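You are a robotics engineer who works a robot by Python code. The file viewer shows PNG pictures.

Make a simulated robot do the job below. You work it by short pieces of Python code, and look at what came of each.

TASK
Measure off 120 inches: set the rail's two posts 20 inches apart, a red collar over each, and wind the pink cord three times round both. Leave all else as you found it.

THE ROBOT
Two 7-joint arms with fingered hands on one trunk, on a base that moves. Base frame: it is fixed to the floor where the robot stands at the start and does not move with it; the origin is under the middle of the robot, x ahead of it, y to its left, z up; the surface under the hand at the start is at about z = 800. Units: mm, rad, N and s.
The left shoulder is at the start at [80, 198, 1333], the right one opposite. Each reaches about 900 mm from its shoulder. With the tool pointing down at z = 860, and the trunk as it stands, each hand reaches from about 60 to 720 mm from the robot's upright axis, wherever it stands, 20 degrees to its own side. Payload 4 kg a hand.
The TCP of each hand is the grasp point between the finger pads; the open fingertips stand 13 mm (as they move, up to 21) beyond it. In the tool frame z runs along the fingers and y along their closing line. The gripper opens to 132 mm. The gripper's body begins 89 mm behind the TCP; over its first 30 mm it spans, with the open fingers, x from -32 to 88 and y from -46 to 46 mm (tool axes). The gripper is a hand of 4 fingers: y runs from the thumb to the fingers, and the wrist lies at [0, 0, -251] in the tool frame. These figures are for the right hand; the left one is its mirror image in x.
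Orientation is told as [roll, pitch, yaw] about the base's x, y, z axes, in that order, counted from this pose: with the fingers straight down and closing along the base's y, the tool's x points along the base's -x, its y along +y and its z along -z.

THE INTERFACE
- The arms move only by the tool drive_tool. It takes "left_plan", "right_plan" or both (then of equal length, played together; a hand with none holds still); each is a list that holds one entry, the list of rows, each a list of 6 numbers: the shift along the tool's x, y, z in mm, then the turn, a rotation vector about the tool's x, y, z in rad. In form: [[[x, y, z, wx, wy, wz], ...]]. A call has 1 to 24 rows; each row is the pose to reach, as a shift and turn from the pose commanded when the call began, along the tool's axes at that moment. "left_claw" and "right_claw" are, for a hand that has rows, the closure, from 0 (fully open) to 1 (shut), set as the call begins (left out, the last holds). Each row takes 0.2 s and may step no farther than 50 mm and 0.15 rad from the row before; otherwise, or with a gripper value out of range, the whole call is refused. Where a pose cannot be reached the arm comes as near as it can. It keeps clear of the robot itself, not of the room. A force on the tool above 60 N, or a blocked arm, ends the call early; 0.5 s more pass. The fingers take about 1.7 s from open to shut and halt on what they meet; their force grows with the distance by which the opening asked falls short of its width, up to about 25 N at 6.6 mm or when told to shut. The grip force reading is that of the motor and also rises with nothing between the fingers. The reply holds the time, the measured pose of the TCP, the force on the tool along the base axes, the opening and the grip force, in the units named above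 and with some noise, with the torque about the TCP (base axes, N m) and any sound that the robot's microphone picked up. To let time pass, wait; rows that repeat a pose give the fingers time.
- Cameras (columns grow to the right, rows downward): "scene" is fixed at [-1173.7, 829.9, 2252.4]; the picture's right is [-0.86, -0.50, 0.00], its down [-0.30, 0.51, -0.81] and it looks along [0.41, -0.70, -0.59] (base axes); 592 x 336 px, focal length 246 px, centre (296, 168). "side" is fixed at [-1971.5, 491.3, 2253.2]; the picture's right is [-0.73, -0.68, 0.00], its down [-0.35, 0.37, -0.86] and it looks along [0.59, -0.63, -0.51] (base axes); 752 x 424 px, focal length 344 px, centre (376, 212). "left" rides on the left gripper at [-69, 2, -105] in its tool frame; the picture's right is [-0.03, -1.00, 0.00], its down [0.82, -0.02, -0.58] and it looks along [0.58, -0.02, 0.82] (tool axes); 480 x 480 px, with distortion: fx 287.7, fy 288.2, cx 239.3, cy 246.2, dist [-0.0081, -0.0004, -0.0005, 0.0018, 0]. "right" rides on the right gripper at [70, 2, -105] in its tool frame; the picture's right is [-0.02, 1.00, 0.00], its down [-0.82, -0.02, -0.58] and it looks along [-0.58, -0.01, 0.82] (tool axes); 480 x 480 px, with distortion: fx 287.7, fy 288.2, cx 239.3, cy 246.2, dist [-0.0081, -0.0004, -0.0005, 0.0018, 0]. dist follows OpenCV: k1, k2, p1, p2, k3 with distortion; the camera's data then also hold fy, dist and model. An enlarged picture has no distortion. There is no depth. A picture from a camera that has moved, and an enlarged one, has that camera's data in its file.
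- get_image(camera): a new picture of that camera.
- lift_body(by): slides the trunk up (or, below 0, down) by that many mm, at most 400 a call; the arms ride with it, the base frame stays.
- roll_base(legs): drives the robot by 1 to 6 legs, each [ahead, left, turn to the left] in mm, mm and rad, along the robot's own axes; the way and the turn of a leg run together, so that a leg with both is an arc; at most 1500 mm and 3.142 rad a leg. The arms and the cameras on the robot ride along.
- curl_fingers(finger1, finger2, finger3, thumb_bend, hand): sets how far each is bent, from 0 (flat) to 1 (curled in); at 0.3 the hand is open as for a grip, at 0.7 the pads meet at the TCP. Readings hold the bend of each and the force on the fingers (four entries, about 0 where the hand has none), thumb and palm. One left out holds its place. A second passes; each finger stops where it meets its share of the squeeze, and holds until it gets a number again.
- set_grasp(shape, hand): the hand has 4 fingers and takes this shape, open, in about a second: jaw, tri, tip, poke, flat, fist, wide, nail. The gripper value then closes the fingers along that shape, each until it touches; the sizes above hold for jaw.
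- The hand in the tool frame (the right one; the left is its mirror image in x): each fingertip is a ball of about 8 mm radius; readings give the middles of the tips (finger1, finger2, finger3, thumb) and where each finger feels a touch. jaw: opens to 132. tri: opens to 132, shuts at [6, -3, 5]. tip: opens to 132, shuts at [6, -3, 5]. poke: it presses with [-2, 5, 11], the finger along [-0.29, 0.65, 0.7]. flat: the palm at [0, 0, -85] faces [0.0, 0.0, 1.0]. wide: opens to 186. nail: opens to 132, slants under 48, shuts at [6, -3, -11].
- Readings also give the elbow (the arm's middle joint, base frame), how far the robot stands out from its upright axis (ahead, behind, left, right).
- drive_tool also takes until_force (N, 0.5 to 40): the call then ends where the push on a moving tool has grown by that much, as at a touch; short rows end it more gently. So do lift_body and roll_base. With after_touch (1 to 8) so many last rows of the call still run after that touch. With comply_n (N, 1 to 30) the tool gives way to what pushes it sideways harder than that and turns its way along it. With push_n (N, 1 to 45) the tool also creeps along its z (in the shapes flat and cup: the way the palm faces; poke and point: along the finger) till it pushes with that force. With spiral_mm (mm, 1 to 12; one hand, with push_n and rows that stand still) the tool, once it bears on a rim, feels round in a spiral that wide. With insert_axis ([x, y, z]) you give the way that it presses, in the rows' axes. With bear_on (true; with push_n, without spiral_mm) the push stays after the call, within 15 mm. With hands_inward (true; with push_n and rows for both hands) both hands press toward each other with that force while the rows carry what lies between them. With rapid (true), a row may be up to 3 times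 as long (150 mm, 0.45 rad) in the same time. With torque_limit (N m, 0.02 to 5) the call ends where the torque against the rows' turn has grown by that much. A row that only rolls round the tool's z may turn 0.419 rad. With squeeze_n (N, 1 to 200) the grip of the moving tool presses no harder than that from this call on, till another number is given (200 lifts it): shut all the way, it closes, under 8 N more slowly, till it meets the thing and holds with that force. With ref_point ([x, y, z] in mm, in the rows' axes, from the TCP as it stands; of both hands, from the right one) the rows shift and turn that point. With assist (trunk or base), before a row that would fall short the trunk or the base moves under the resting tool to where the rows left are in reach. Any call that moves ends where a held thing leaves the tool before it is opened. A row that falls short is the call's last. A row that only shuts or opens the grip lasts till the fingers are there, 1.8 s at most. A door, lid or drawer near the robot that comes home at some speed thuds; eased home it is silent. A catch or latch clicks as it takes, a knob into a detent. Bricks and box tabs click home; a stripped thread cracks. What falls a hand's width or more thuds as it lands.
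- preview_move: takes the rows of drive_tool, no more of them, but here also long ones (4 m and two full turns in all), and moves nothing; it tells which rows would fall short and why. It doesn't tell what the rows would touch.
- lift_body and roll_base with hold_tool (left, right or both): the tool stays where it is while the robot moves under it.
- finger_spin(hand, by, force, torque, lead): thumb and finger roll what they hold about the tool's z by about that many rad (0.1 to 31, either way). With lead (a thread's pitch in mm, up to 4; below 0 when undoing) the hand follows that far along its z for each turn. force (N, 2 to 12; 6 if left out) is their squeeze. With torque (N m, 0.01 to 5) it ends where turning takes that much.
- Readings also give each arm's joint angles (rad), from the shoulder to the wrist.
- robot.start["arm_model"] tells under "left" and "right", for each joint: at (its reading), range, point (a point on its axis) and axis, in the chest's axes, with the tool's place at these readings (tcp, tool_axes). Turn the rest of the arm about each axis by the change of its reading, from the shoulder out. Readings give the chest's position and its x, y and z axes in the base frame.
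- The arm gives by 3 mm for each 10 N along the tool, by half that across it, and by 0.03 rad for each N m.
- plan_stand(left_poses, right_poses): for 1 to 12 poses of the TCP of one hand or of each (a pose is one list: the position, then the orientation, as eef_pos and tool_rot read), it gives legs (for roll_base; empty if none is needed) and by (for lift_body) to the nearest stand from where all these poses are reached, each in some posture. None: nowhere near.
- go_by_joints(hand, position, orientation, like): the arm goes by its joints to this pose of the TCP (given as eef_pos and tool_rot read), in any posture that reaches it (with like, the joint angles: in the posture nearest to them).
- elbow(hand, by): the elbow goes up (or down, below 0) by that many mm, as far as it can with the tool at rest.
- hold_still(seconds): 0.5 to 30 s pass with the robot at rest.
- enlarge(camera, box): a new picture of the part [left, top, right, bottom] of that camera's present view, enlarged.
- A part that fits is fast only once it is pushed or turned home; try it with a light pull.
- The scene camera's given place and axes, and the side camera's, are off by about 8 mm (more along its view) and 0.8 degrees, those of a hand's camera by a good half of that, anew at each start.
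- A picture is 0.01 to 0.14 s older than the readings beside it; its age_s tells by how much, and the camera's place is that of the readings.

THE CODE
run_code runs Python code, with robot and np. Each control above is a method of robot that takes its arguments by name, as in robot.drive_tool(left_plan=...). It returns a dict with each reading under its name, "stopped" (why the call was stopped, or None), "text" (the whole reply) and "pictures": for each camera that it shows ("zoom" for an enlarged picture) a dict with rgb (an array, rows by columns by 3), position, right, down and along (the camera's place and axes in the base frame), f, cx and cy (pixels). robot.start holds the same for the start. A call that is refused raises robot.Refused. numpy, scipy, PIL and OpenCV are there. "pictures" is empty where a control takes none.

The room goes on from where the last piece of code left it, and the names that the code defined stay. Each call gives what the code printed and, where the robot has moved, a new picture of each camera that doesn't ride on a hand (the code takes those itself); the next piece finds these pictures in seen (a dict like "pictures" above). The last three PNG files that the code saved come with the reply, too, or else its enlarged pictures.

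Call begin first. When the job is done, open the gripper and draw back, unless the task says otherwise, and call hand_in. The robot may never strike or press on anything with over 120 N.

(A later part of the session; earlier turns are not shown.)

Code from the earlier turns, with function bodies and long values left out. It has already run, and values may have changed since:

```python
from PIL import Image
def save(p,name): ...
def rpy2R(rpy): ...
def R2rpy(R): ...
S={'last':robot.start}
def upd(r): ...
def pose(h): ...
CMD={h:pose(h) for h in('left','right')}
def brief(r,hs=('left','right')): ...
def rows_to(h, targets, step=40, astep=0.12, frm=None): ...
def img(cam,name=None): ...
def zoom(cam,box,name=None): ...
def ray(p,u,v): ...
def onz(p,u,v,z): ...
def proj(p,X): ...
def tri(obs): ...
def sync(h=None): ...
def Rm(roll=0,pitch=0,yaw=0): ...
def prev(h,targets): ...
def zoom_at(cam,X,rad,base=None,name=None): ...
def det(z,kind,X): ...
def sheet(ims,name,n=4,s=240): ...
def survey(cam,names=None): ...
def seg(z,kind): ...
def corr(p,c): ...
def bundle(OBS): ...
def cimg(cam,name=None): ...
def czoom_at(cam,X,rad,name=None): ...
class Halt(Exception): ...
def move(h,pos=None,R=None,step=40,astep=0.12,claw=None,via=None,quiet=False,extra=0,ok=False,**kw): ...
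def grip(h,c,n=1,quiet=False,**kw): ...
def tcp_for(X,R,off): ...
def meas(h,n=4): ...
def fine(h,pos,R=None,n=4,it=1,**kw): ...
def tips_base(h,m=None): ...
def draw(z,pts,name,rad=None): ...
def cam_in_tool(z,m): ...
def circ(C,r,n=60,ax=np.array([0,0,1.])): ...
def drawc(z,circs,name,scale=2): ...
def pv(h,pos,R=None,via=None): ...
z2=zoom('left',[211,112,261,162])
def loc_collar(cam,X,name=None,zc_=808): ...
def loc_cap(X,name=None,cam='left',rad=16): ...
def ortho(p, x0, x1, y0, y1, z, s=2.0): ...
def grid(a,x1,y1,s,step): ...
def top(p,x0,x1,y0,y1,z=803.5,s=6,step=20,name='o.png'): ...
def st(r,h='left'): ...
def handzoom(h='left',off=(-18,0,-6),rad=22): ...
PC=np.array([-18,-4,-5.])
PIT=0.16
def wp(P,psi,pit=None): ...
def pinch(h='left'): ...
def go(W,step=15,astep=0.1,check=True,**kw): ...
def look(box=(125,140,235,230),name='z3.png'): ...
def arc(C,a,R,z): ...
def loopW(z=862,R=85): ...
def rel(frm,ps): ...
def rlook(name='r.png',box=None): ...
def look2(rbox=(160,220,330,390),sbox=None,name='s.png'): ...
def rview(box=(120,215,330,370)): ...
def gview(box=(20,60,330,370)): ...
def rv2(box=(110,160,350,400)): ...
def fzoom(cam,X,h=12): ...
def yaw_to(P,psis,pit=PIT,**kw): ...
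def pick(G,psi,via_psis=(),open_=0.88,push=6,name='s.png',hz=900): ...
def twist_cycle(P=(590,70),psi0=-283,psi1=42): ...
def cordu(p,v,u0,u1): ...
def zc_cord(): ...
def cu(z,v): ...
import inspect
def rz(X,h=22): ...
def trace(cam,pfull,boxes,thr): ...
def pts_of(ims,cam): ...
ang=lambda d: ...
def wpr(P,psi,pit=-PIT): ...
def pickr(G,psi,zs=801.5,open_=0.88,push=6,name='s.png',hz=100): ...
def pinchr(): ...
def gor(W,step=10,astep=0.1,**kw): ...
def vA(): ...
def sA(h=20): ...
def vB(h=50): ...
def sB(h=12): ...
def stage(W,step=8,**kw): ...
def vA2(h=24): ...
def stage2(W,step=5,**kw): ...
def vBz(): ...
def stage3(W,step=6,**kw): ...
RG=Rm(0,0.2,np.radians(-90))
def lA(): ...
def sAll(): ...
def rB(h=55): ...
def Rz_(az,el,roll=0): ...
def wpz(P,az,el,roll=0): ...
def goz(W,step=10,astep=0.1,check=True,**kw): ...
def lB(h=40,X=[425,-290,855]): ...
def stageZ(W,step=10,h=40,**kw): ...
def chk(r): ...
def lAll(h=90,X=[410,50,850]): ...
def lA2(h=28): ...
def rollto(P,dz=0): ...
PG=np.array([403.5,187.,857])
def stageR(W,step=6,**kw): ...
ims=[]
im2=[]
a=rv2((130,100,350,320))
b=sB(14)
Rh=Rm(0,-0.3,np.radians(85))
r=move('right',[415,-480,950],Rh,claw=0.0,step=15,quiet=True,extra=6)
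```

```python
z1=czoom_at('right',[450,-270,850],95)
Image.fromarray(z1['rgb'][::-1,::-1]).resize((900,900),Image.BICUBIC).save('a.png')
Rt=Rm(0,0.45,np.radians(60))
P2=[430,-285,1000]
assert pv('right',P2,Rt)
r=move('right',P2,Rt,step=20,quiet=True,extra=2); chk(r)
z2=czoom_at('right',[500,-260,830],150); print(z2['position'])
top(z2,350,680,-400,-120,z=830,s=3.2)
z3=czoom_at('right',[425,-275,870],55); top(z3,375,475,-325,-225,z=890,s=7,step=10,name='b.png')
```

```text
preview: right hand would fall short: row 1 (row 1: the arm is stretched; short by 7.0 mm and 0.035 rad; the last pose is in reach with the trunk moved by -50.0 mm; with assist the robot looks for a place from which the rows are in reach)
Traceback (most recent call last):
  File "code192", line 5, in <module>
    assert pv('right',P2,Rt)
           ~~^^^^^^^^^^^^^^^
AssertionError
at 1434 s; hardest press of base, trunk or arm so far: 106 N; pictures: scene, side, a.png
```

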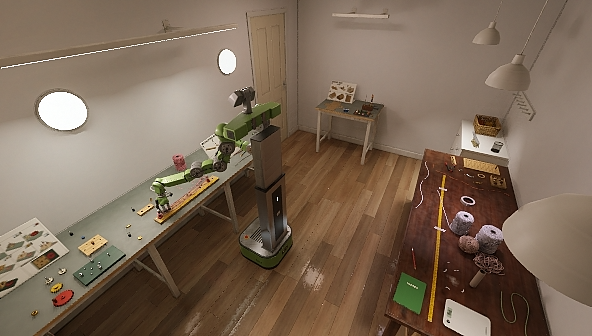

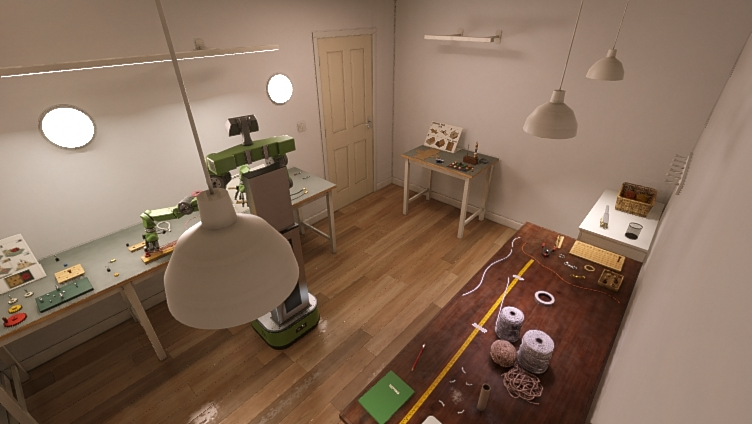

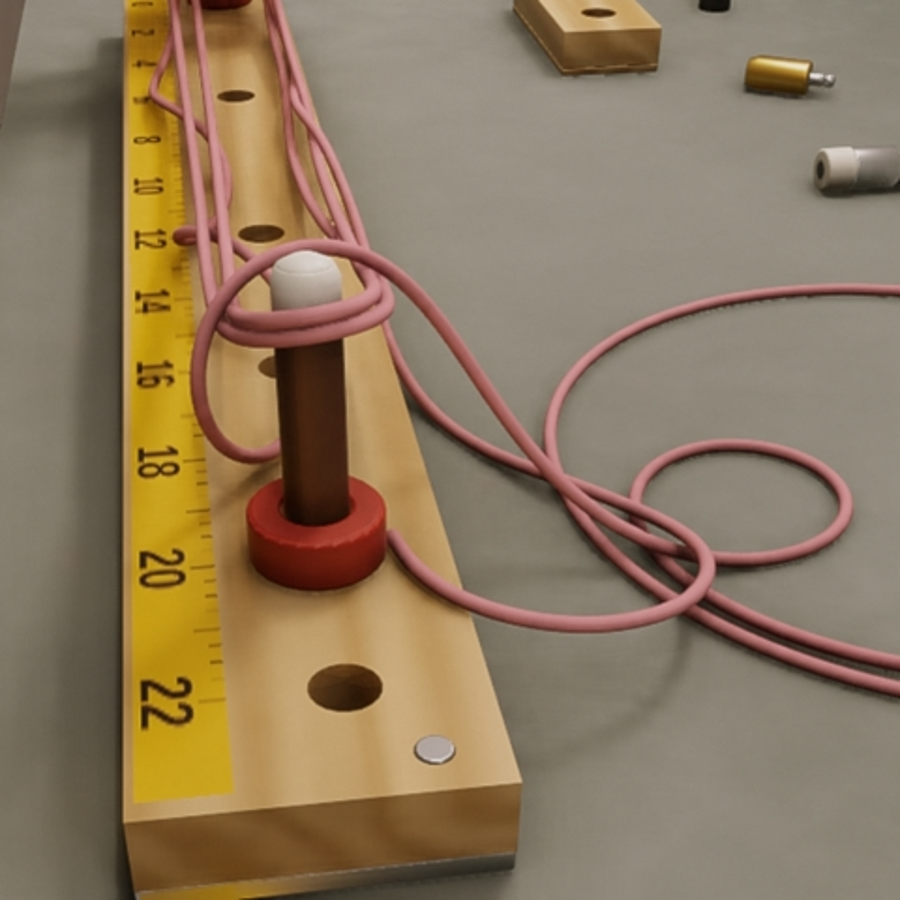

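```python
Rt=Rm(0,0.25,np.radians(60))
P2=[440,-290,1000]
assert pv('right',P2,Rt)
r=move('right',P2,Rt,step=20,quiet=True,extra=2); chk(r)
z2=czoom_at('right',[500,-260,830],150); print(z2['position'])
top(z2,350,680,-400,-120,z=830,s=3.2)
z3=czoom_at('right',[425,-275,870],55); top(z3,375,475,-325,-225,z=890,s=7,step=10,name='b.png')
```

```text
preview: every row is in reach
[0.717, 0.445, 0.719, 0.215, 0.269, -1.48, -0.243] [-0.668, 0.792, 0.569, 0.286, 0.803, -2.389, -1.072] ['hardest press of base, trunk or arm so far: 106 N', 'stops so far: 3']
[ 413.604 -325.785 1121.997]
at 1437 s; hardest press of base, trunk or arm so far: 106 N; pictures: scene, side, o.png, b.png
```

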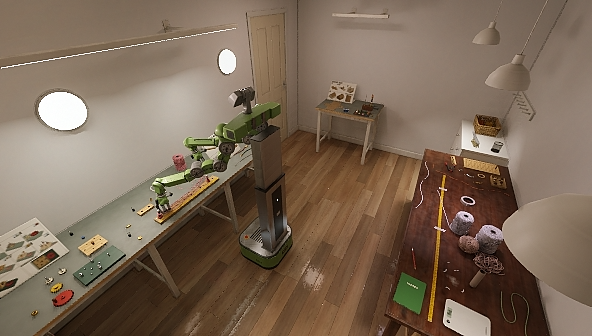

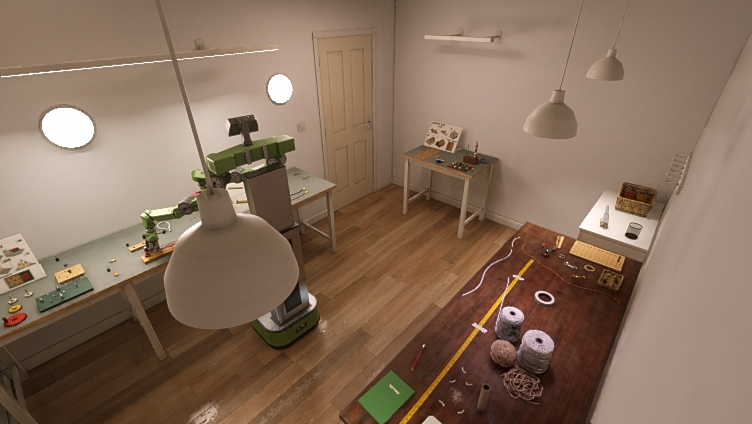

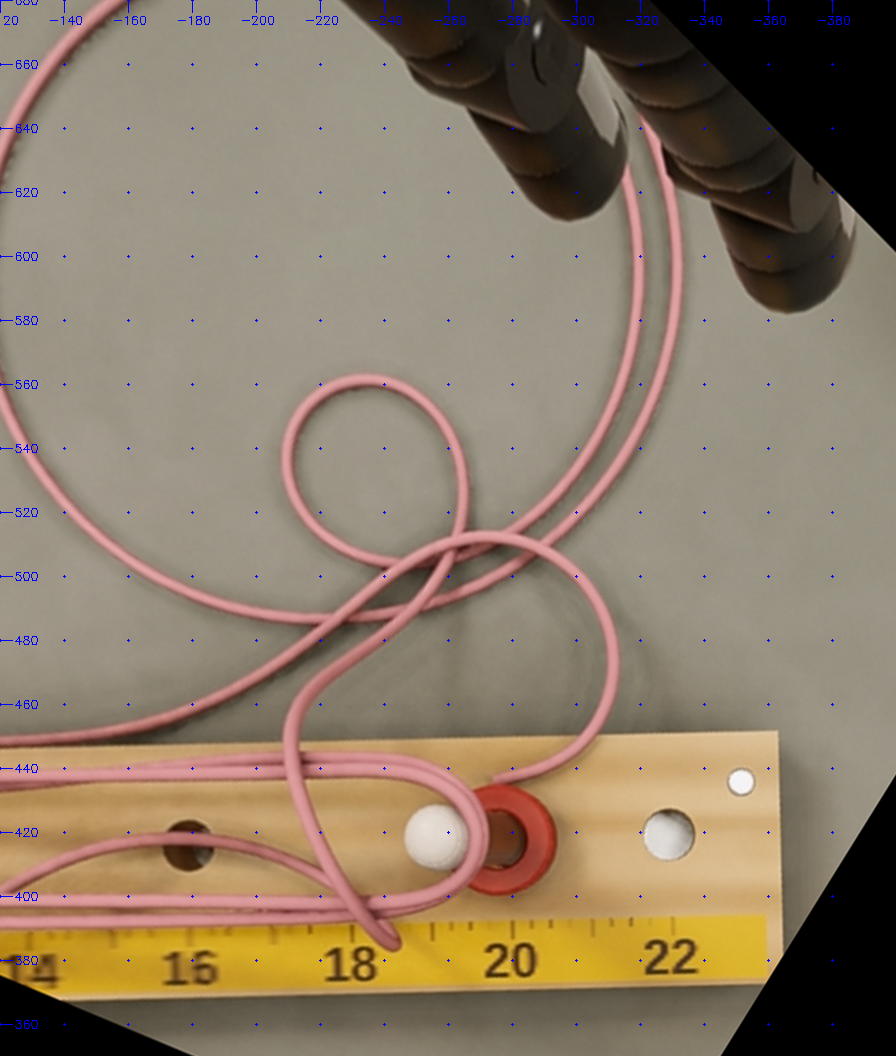

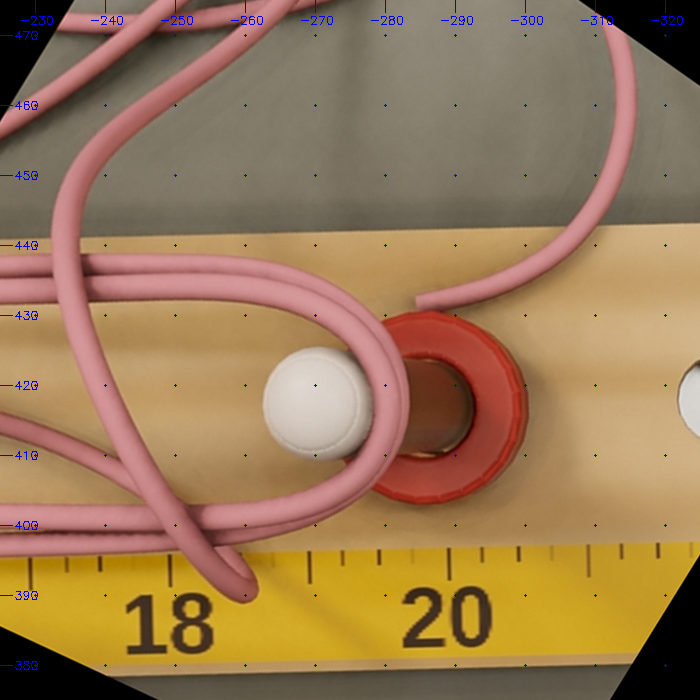

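```python
ims=[sA(10)]
r=move('left',PG+[0,-2,4],RG,step=3,quiet=True,extra=2); ims.append(sA(10))
r=move('left',PG+[0,-12,35],RG,step=4,quiet=True,extra=2); ims.append(sA(10))
r=move('left',PG+[10,-40,130],RG,step=15,quiet=True,extra=2); chk(r); ims.append(sA(10))
sheet(ims,'s.png',4,390)
zoom('scene',(145,160,225,225),'c.png')
```

```text
[0.646, 0.23, 1.229, 0.274, 0.482, -1.962, -0.016] [-0.668, 0.794, 0.593, 0.272, 0.817, -2.41, -1.059] ['hardest press of base, trunk or arm so far: 106 N', 'stops so far: 3']
at 1443 s; hardest press of base, trunk or arm so far: 106 N; pictures: scene, side, s.png, c.png
```

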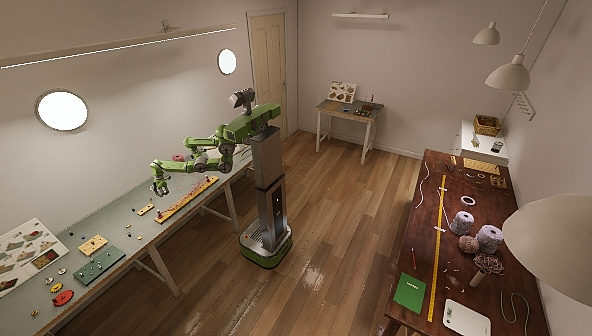

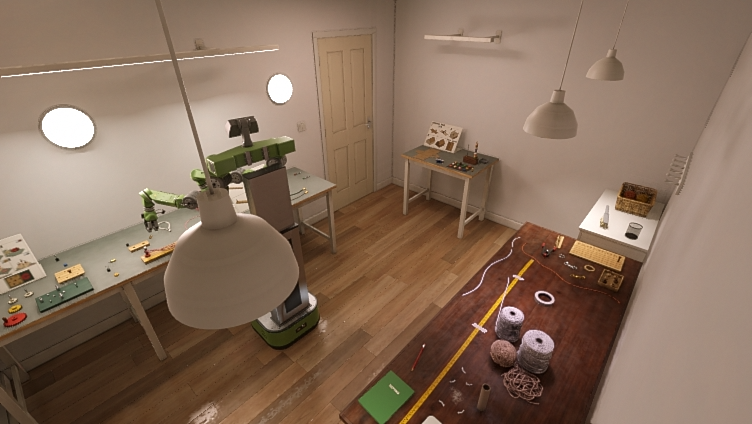

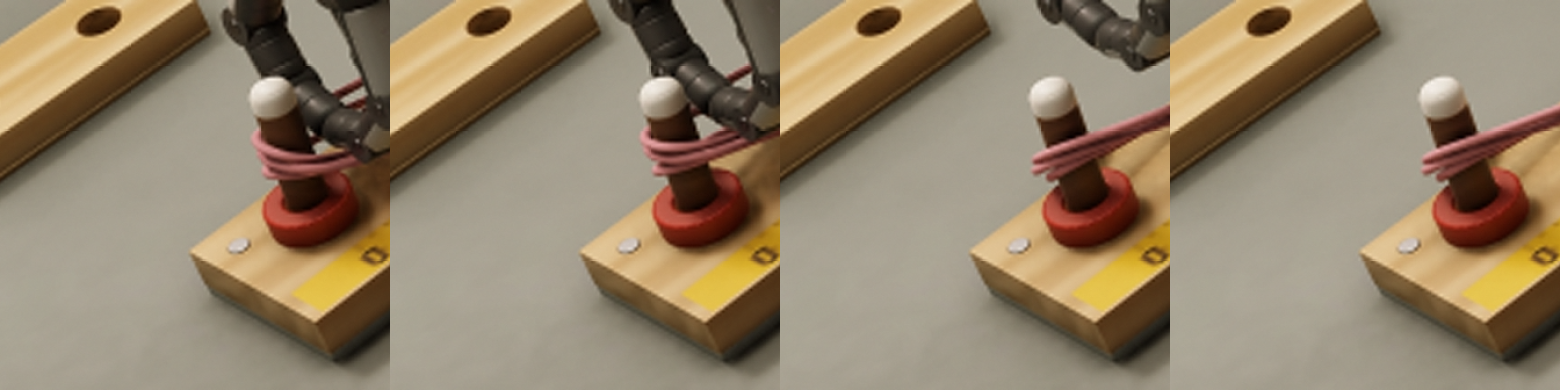

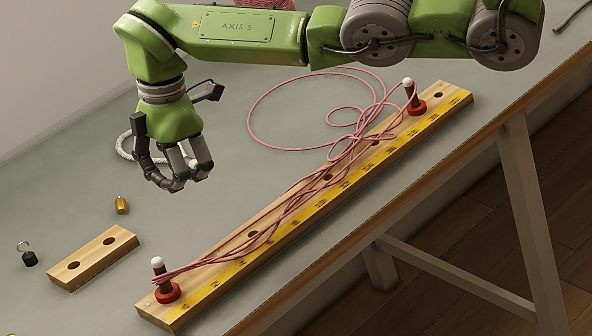

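```python
r=upd(robot.hold_still(seconds=1.5))
z2=czoom_at('right',[480,-200,830],190); print(z2['position'])
top(z2,340,660,-380,-20,z=830,s=3.2)
zoom('scene',(175,168,220,200),'c.png')
```

```text
[ 414.104 -325.386 1121.896]
at 1444 s; hardest press of base, trunk or arm so far: 106 N; pictures: scene, side, o.png, c.png
```

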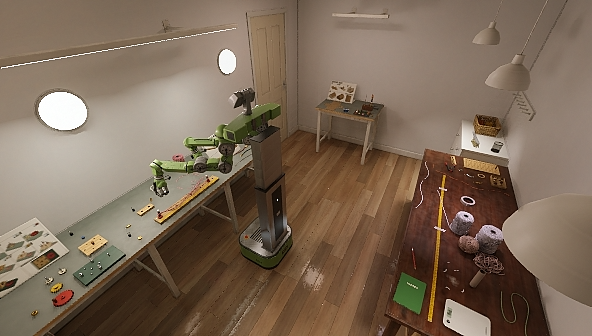

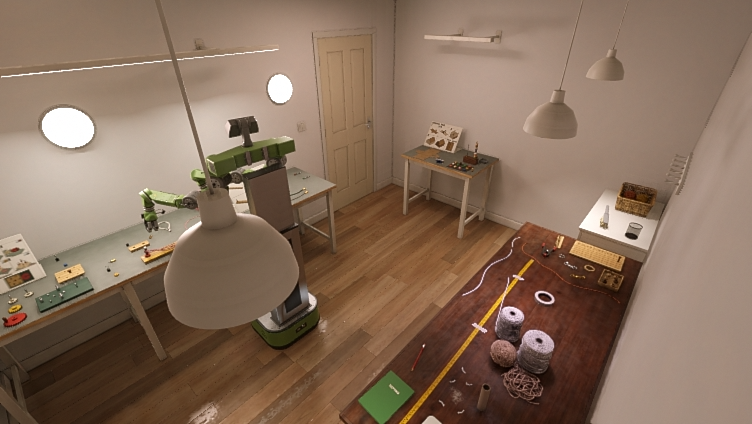

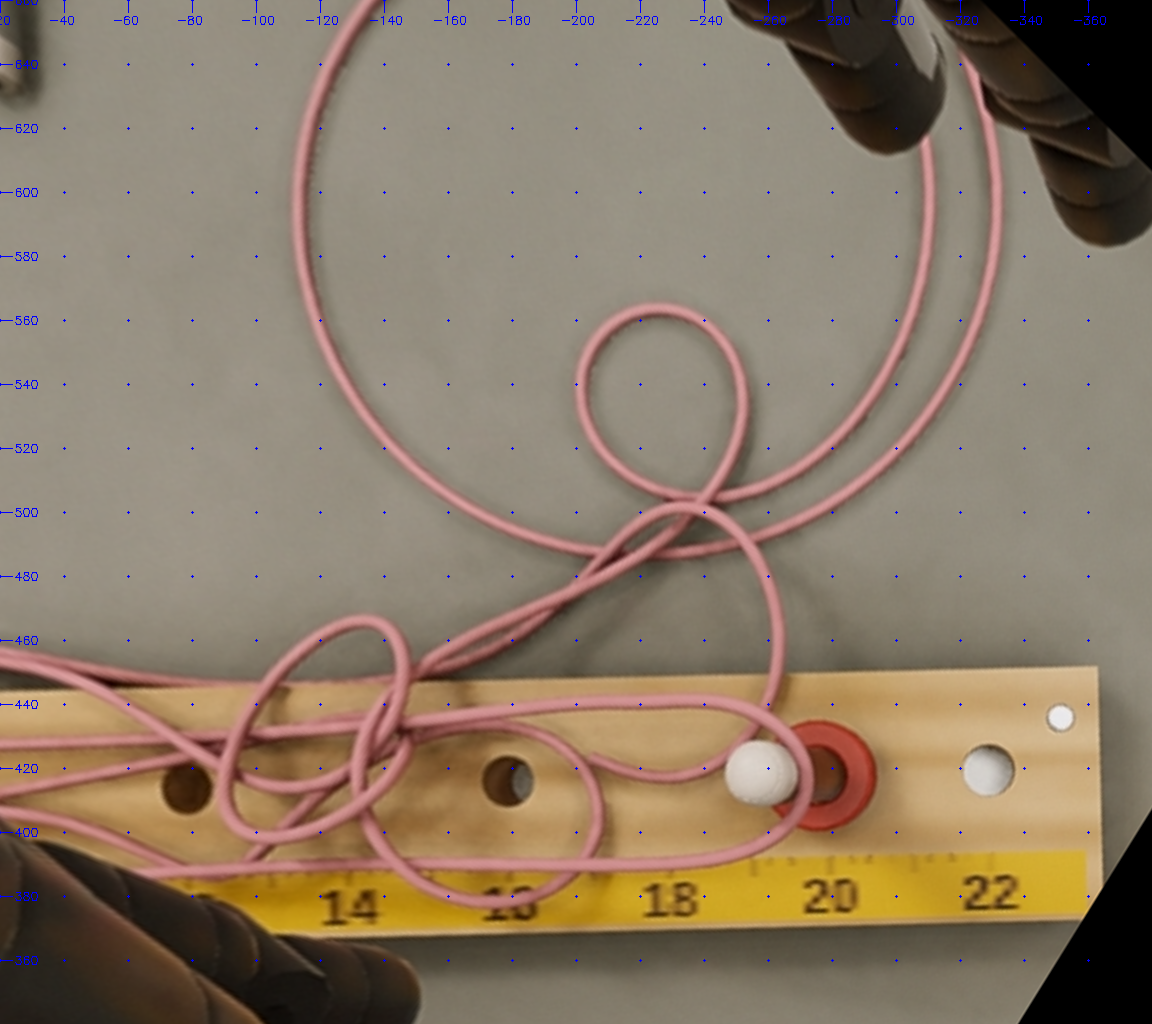

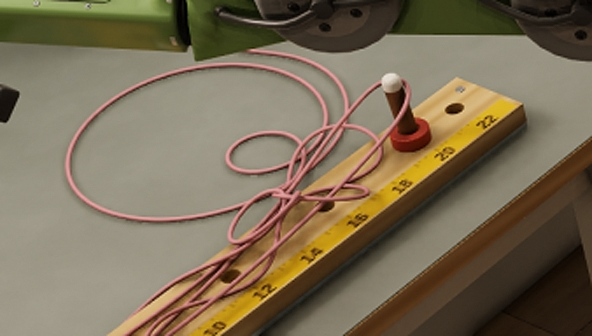

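```python
Rt=Rm(0,0.1,np.radians(80))
assert pv('right',[410,-440,1000],Rm(0,-0.1,np.radians(80)))
r=move('right',[410,-440,1000],Rm(0,-0.1,np.radians(80)),step=20,quiet=True); chk(r)
Rl=Rm(0,-0.4,np.radians(-90))
assert pv('left',[420,-90,990],Rl)
r=move('left',[420,-90,990],Rl,claw=0.0,step=20,quiet=True,extra=6); chk(r)
za=czoom_at('left',[425,-130,835],105); print(za['position'])
top(za,350,520,-250,-10,z=835,s=5.5,name='a.png')
r=move('left',[420,130,990],Rl,step=20,quiet=True,extra=2); chk(r)
zb=czoom_at('left',[420,100,835],160)
top(zb,350,500,-50,270,z=835,s=4.2,name='b.png')
z1=czoom_at('right',[440,-170,850],110)
Image.fromarray(z1['rgb'][::-1,::-1]).resize((900,900),Image.BICUBIC).save('c.png')
```

```text
preview: every row is in reach
[0.648, 0.234, 1.225, 0.272, 0.482, -1.962, -0.017] [-0.339, -0.178, 1.286, 0.885, 1.091, -2.52, -1.597] ['hardest press of base, trunk or arm so far: 106 N', 'stops so far: 3']
preview: every row is in reach
[0.489, 0.01, 1.595, 0.021, 1.183, -2.269, 0.391] [-0.34, -0.176, 1.286, 0.883, 1.091, -2.52, -1.595] ['hardest press of base, trunk or arm so far: 106 N', 'stops so far: 3']
[ 421.633 -110.368 1113.201]
[0.815, 0.942, 0.473, 0.093, 1.089, -2.251, 0.024] [-0.339, -0.178, 1.29, 0.885, 1.094, -2.522, -1.595] ['hardest press of base, trunk or arm so far: 106 N', 'stops so far: 3']
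at 1453 s; hardest press of base, trunk or arm so far: 106 N; pictures: scene, side, a.png, b.png, c.png
```

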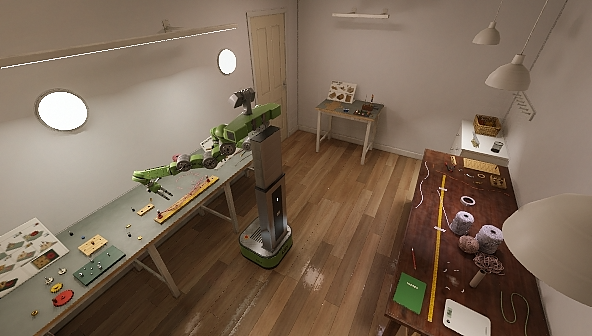

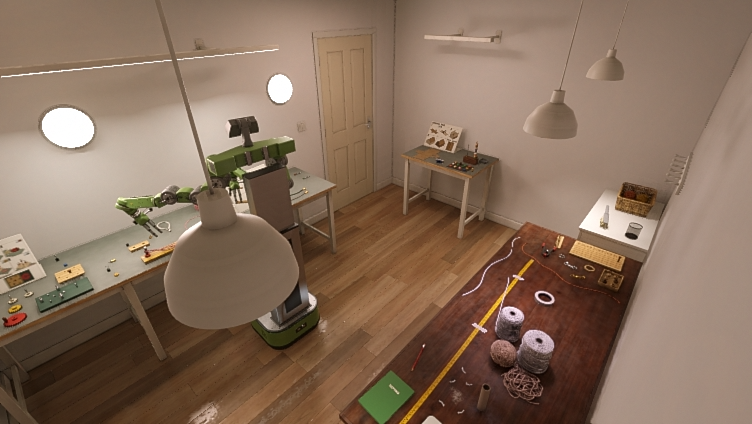

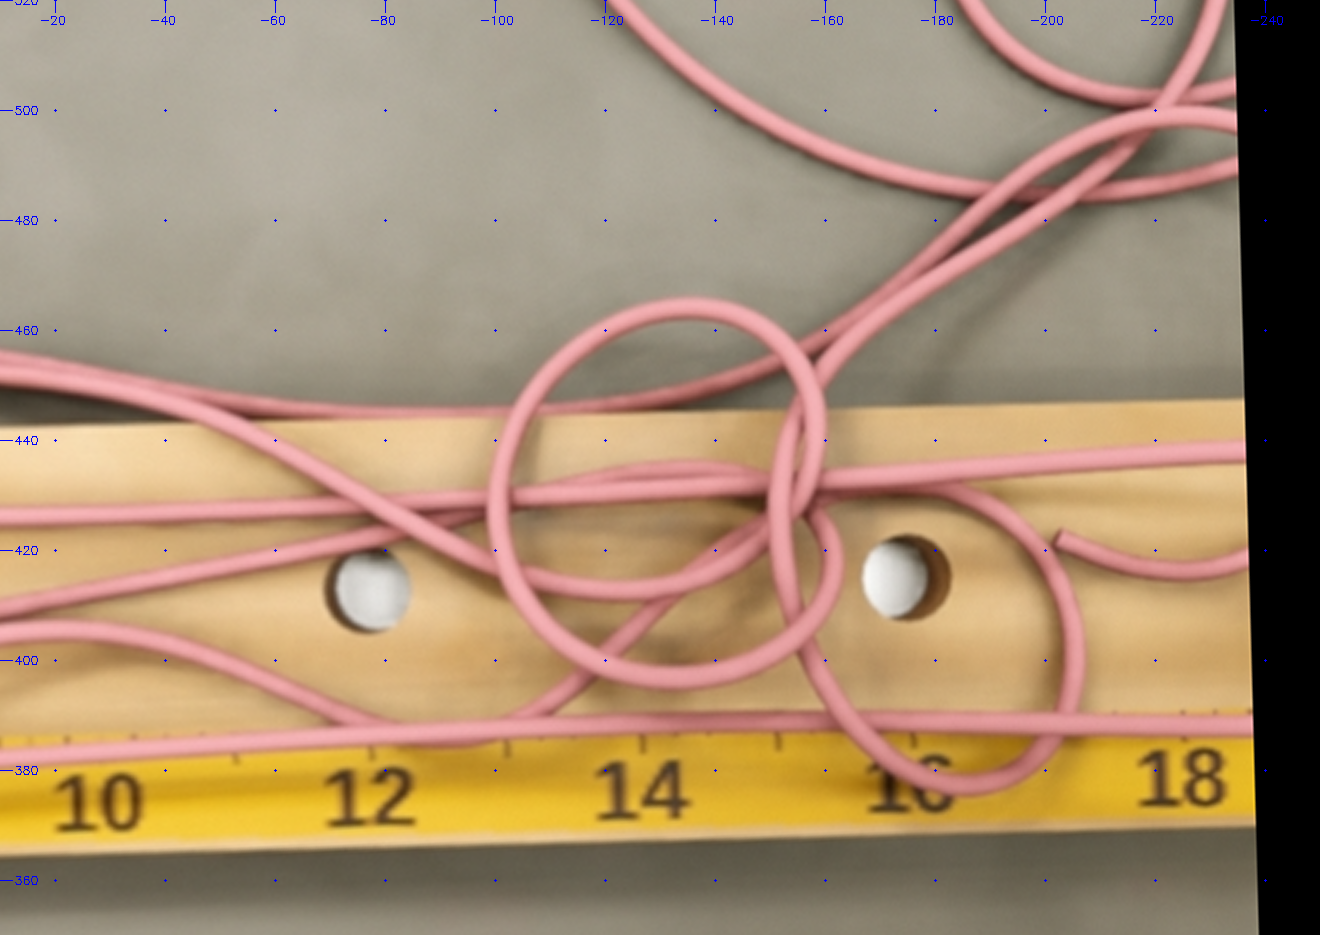

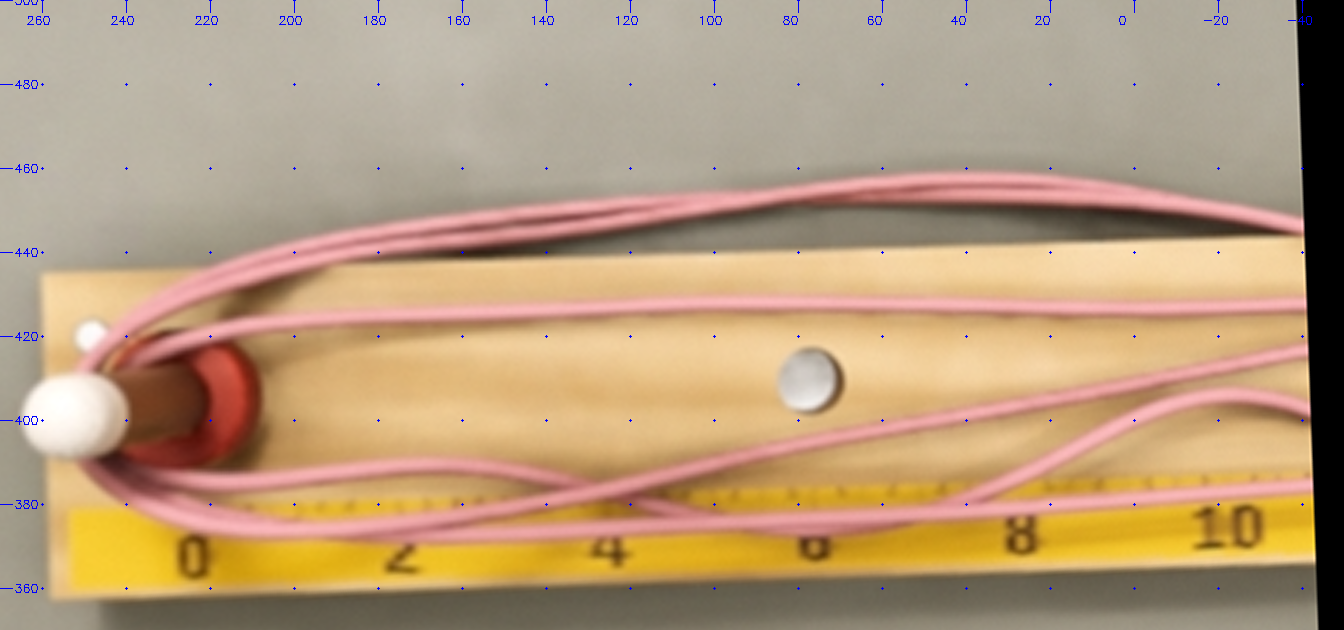

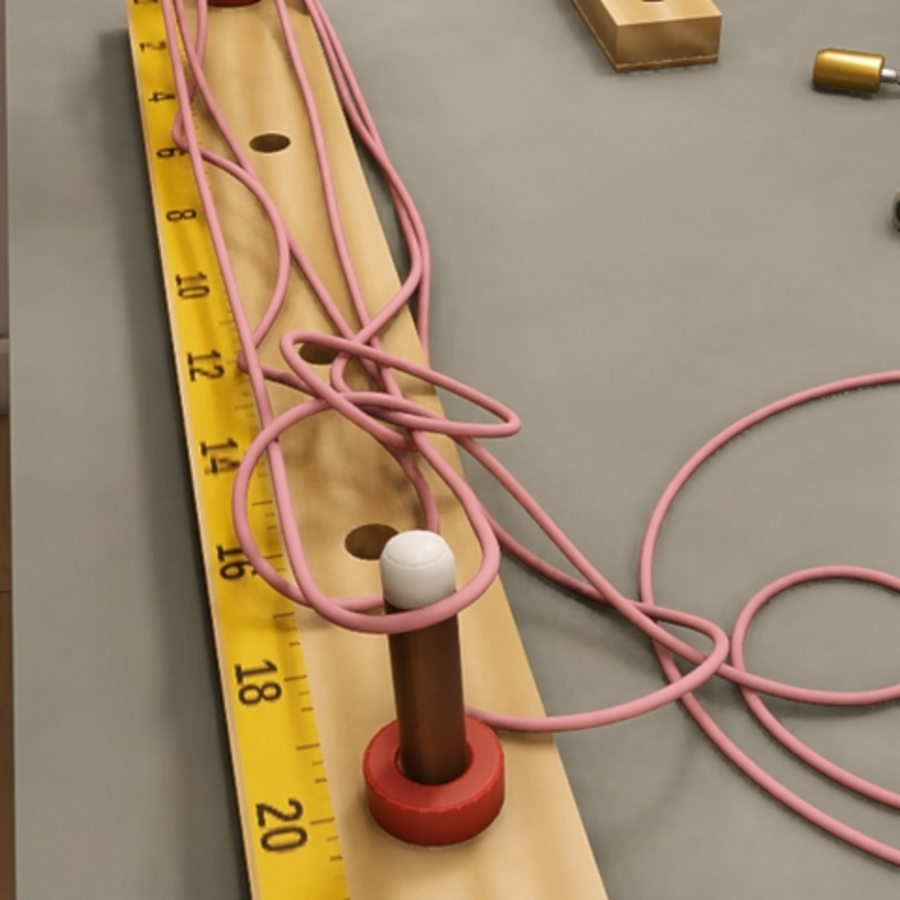

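```python
Rl2=Rm(0,0.45,np.radians(-262))
via=[(np.array([450,100,1010.]),Rm(0,-0.1,np.radians(-150))),(np.array([470,60,1010.]),Rm(0,0.2,np.radians(-210)))]
assert pv('left',[480,-10,1000],Rl2,via=via)
r=move('left',[480,-10,1000],Rl2,via=via,step=20,quiet=True); chk(r)
T=wpr([413,-248,935],90,-0.5)
assert pv('right',*wpr([413,-248,850],90,-0.5),via=[T])
r=move('right',*T,claw=1.0,squeeze_n=8,step=20,quiet=True,extra=6); chk(r)
ims=[lB(55,[430,-230,860])]
r=move('right',*wpr([413,-248,885],90,-0.5),step=6,quiet=True,until_force=2.5); ims.append(lB(55,[430,-230,860]))
r=move('right',*wpr([413,-250,851],90,-0.5),step=4,quiet=True,until_force=2.5,extra=1); chk(r); ims.append(lB(55,[430,-230,860]))
sheet(ims,'s.png',3,520)
zoom('scene',(175,168,220,200),'c.png')
```

```text
preview: every row is in reach
[0.595, 0.539, 0.611, 0.668, 1.531, -2.623, -2.365] [-0.34, -0.178, 1.29, 0.885, 1.093, -2.522, -1.593] ['hardest press of base, trunk or arm so far: 106 N', 'stops so far: 3']
preview: every row is in reach
[0.595, 0.536, 0.614, 0.67, 1.529, -2.625, -2.36] [-0.56, 0.138, 0.803, 0.848, 0.993, -1.829, -1.977] ['hardest press of base, trunk or arm so far: 106 N', 'stops so far: 3']
[0.595, 0.536, 0.614, 0.67, 1.529, -2.625, -2.36] [-0.555, 0.211, 0.593, 0.775, 0.899, -1.576, -2.182] ['hardest press of base, trunk or arm so far: 106 N', 'stops so far: 3']
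at 1468 s; hardest press of base, trunk or arm so far: 106 N; pictures: scene, side, s.png, c.png
```

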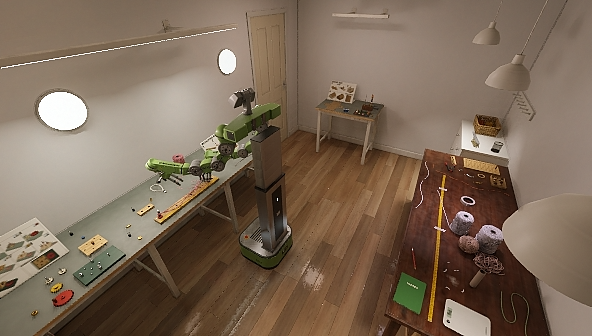

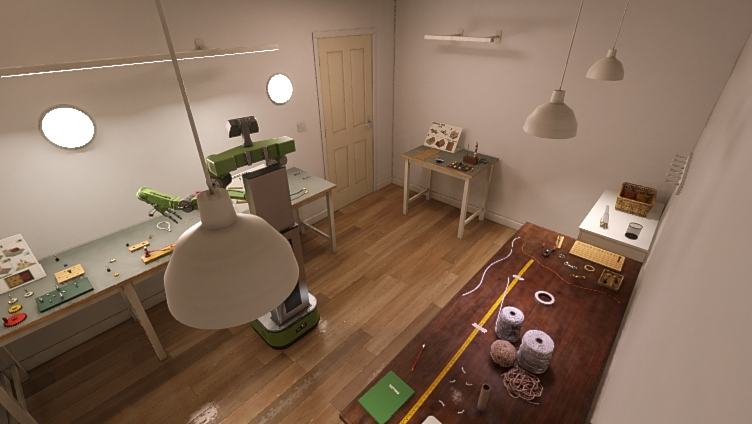

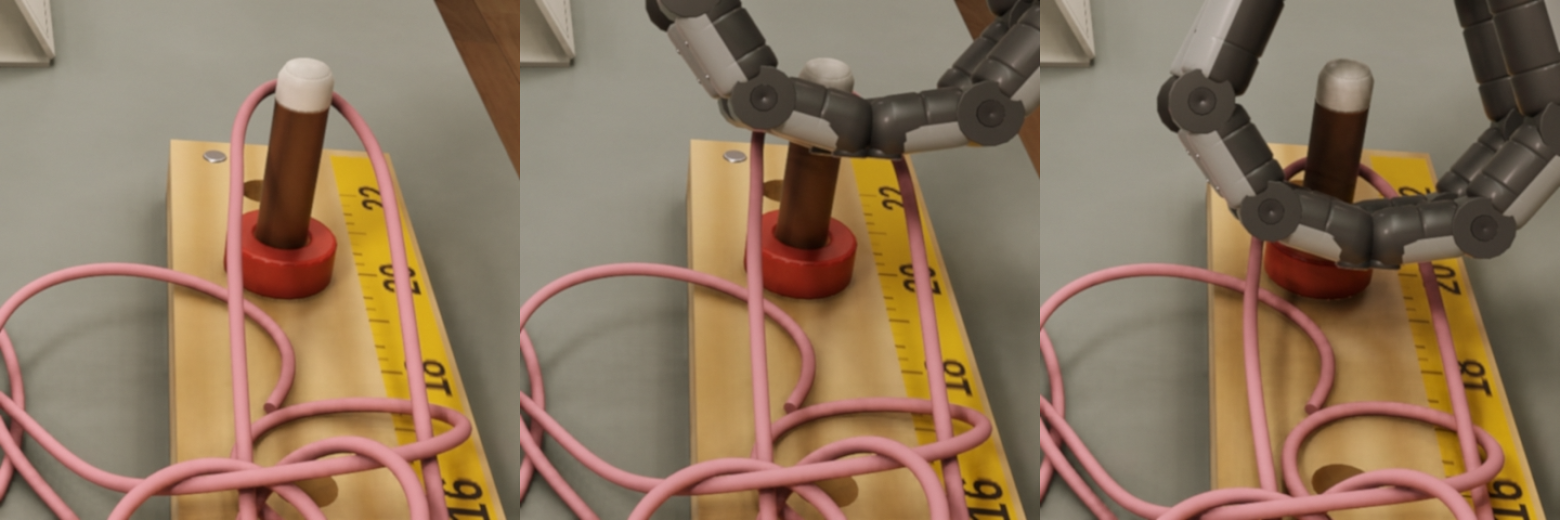

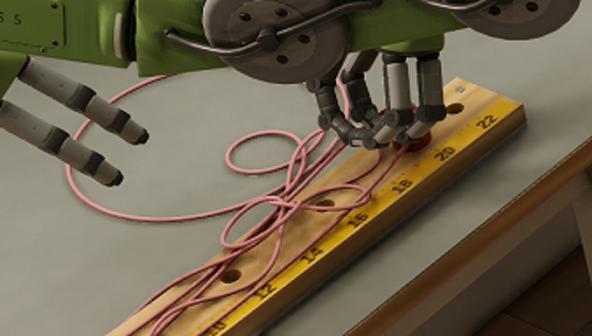

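```python
Rv=Rm(0,-0.2,np.radians(-265))
assert pv('left',[570,-190,960],Rv)
r=move('left',[570,-190,960],Rv,step=20,quiet=True,extra=2); chk(r); print(r['left_elbow'],r['chest position'])
zk=czoom_at('left',[560,-220,803],140)
top(zk,440,700,-350,-90,s=3.6)
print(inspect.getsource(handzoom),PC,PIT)
```

```text
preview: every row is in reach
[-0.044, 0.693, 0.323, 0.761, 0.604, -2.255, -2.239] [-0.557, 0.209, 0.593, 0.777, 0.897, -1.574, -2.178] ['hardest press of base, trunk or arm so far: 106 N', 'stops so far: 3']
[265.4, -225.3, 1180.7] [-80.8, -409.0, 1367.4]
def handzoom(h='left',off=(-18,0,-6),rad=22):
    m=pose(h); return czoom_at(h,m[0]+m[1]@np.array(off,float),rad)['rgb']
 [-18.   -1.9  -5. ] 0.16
at 1471 s; hardest press of base, trunk or arm so far: 106 N; pictures: scene, side, o.png
```

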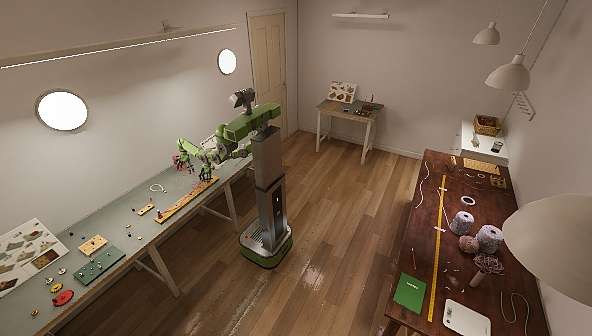

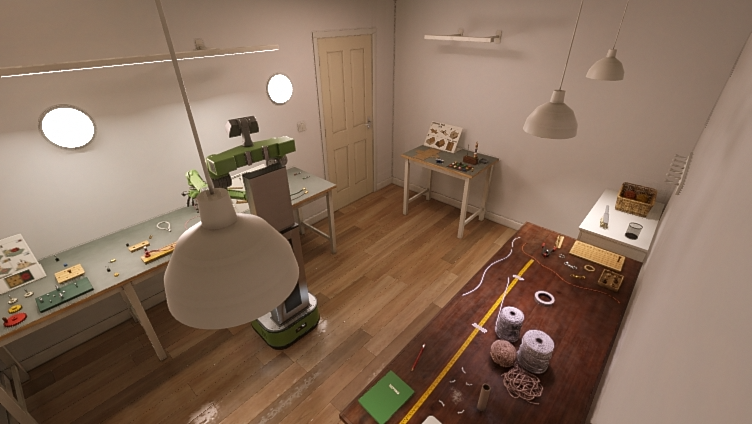

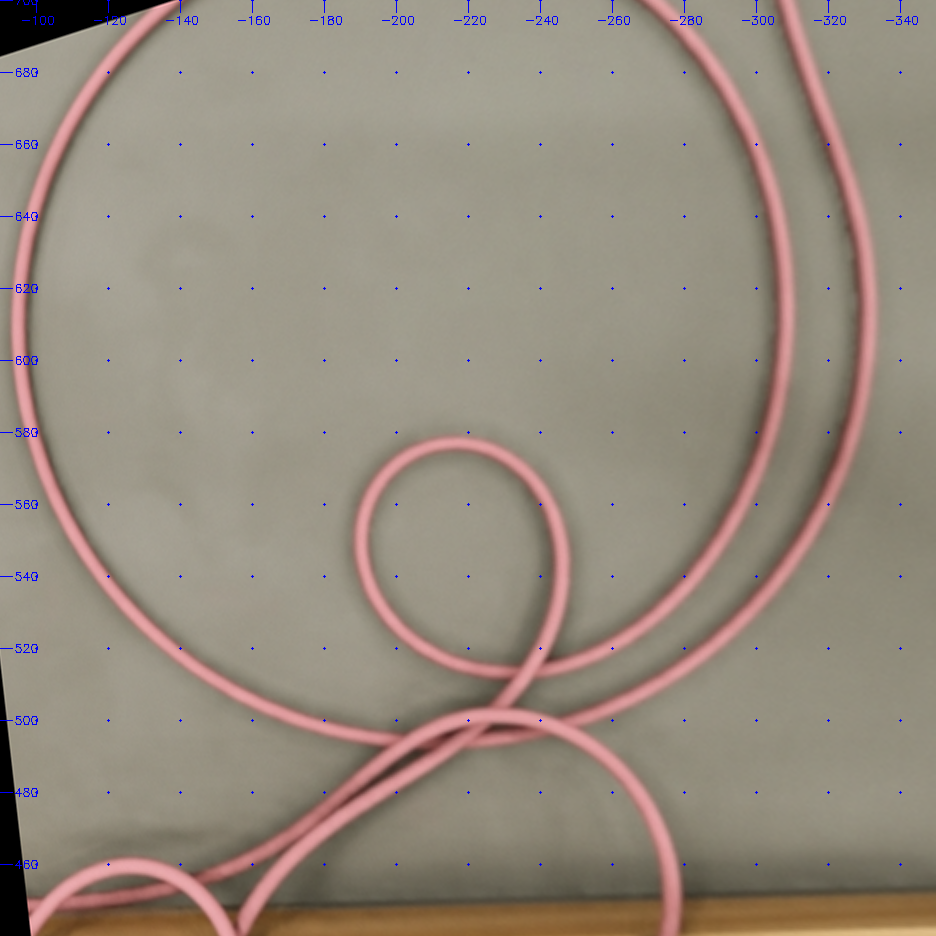

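```python
r=upd(robot.roll_base(legs=[[35,10,0]],hold_tool='both')); sync(); chk(r)
r=upd(robot.lift_body(by=-80,hold_tool='both')); sync(); chk(r); print(r['robot x, y, heading'],r['chest position'],pinchr(),r['right_force'],r['left_elbow'],r['right_elbow'])
pick([576.8,-219],-275)
chk(S['last'])
```

```text
[-0.065, 0.489, 0.485, 0.887, 0.707, -2.409, -2.131] [-0.578, 0.038, 0.686, 0.901, 0.904, -1.618, -2.122] ['hardest press of base, trunk or arm so far: 106 N', 'stops so far: 3']
[-0.065, 0.503, 0.564, 0.899, 0.869, -2.628, -1.984] [-0.578, 0.031, 0.707, 1.035, 0.974, -1.799, -1.983] ['hardest press of base, trunk or arm so far: 106 N', 'stops so far: 3']
[-50.5, -398.7, -0.005] [-46.7, -399.7, 1321.7] [ 411.736 -252.053  852.504] [-0.4, -0.1, 0.1] [276.1, -221.1, 1124.4] [151.8, -519.0, 1051.4]
preview: every row is in reach
t 1482.6 None pos [574.7, -239.3, 799.7] F [-1.0, 0.1, 7.0] [-0.22, 0.34, 4.68] w 15.8 gf 0.1 ff [2.6, 0.1, 0.0, 0.0, 4.0, 0.1] tips [-18.0, 14.3, -11.7] [-19.2, -16.0, -11.8]
t 1485.4 None pos [574.9, -239.0, 799.5] F [-0.8, -0.4, 4.9] [0.11, 0.16, 5.93] w 0.2 gf 4.7 ff [2.6, 0.1, 0.0, 0.1, 3.0, 0.0] tips [-18.4, 6.2, -11.5] [-17.5, -7.3, -11.1]
t 1490.9 None pos [575.1, -235.0, 832.9] F [-0.1, -0.2, 0.1] [-0.04, 0.0, 0.09] w 0.2 gf 11.2 ff [0.1, 0.0, 0.0, 0.0, 0.0, 0.0] tips [-18.1, 5.4, -10.2] [-18.7, -8.0, -9.7]
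[0.019, 0.571, 0.237, 0.859, 0.862, -2.068, -2.532]
[0.019, 0.571, 0.237, 0.859, 0.862, -2.068, -2.532] [-0.578, 0.031, 0.707, 1.033, 0.974, -1.799, -1.983] ['hardest press of base, trunk or arm so far: 106 N', 'stops so far: 3']
at 1491 s; hardest press of base, trunk or arm so far: 106 N; pictures: scene, side, s.png
```

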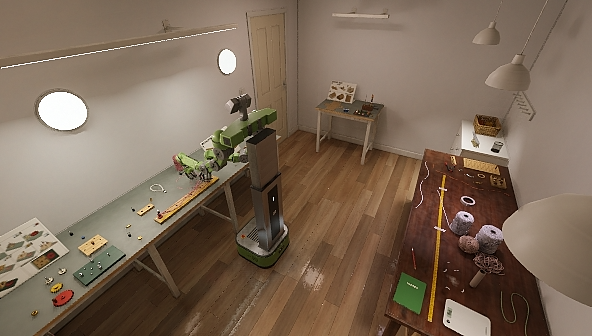

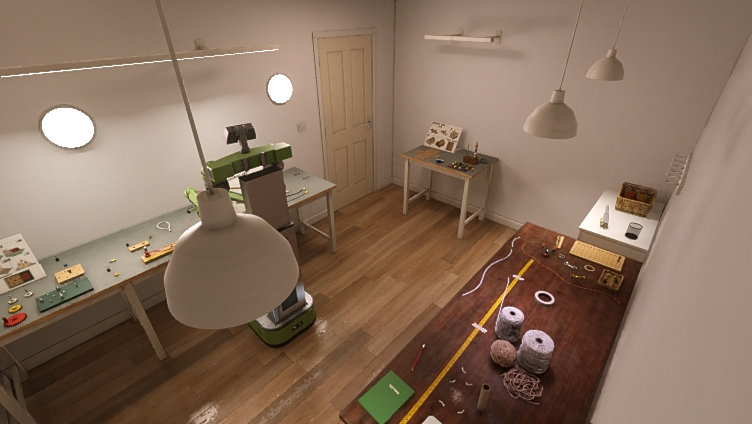

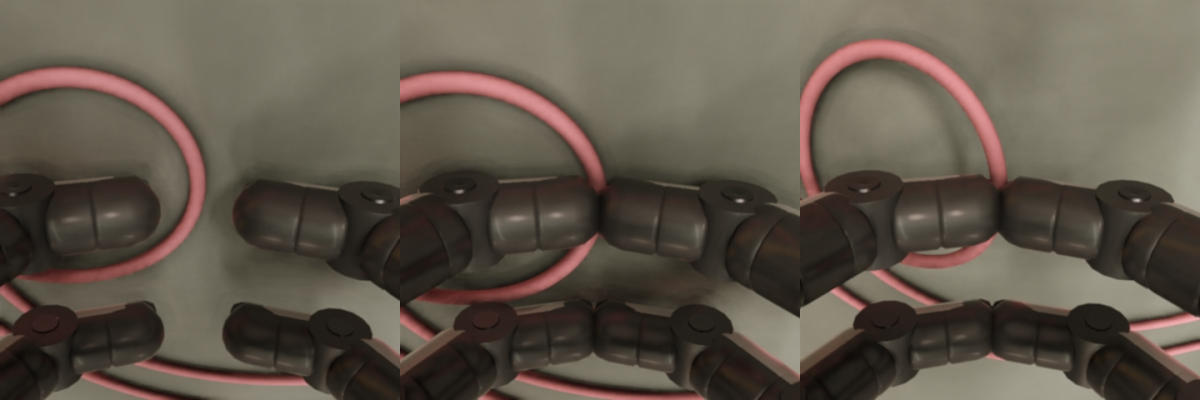

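```python
def sC(h=16,X=[480,-160,840]):
    seen['scene']=robot.get_image(camera='scene')['pictures']['scene']; return fzoom('scene',X,h)
ims=[];im2=[]
def stageT(W,**kw):
    r=go(W,step=10,astep=0.1,**kw); chk(r); ims.append(rv2((140,200,340,400))); im2.append(sC())
stageT([([585,-205,895],-275)])
stageT([([590,-200,915],-200),([590,-200,920],-130)])
stageT([([590,-200,925],-60),([590,-200,925],20)])
sheet(ims+im2,'s.png',3,500)
```

```text
preview: every row is in reach
pinch [ 585.061 -206.915  894.476] F [-0.24, 0.05, -0.19] [0.4, 0.1, -0.5] gf 10.9 j [0.04, 0.565, 0.372, 0.86, 0.995, -2.281, -2.402]
[0.04, 0.565, 0.372, 0.86, 0.995, -2.281, -2.402] [-0.578, 0.031, 0.707, 1.035, 0.974, -1.799, -1.983] ['hardest press of base, trunk or arm so far: 106 N', 'stops so far: 3']
preview: every row is in reach
pinch [ 590.946 -201.978  920.19 ] F [0.58, 0.0, -0.1] [0.5, 0.5, 1.1] gf 10.8 j [-0.024, 0.436, 0.7, 0.688, 0.606, -2.126, 0.03]
[-0.024, 0.436, 0.7, 0.688, 0.606, -2.126, 0.03] [-0.578, 0.03, 0.717, 1.037, 0.981, -1.813, -1.972] ['hardest press of base, trunk or arm so far: 106 N', 'stops so far: 3']
preview: every row is in reach
pinch [ 589.927 -201.094  925.165] F [0.49, -0.04, 0.01] [0.6, 0.2, 0.0] gf 11.1 j [0.021, 0.618, 0.799, 0.253, 0.888, -2.297, 2.745]
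[0.021, 0.618, 0.799, 0.253, 0.888, -2.297, 2.745] [-0.578, -0.003, 0.812, 0.988, 0.986, -1.826, -1.962] ['hardest press of base, trunk or arm so far: 106 N', 'stops so far: 3']
at 1506 s; hardest press of base, trunk or arm so far: 106 N; pictures: scene, side, s.png
```

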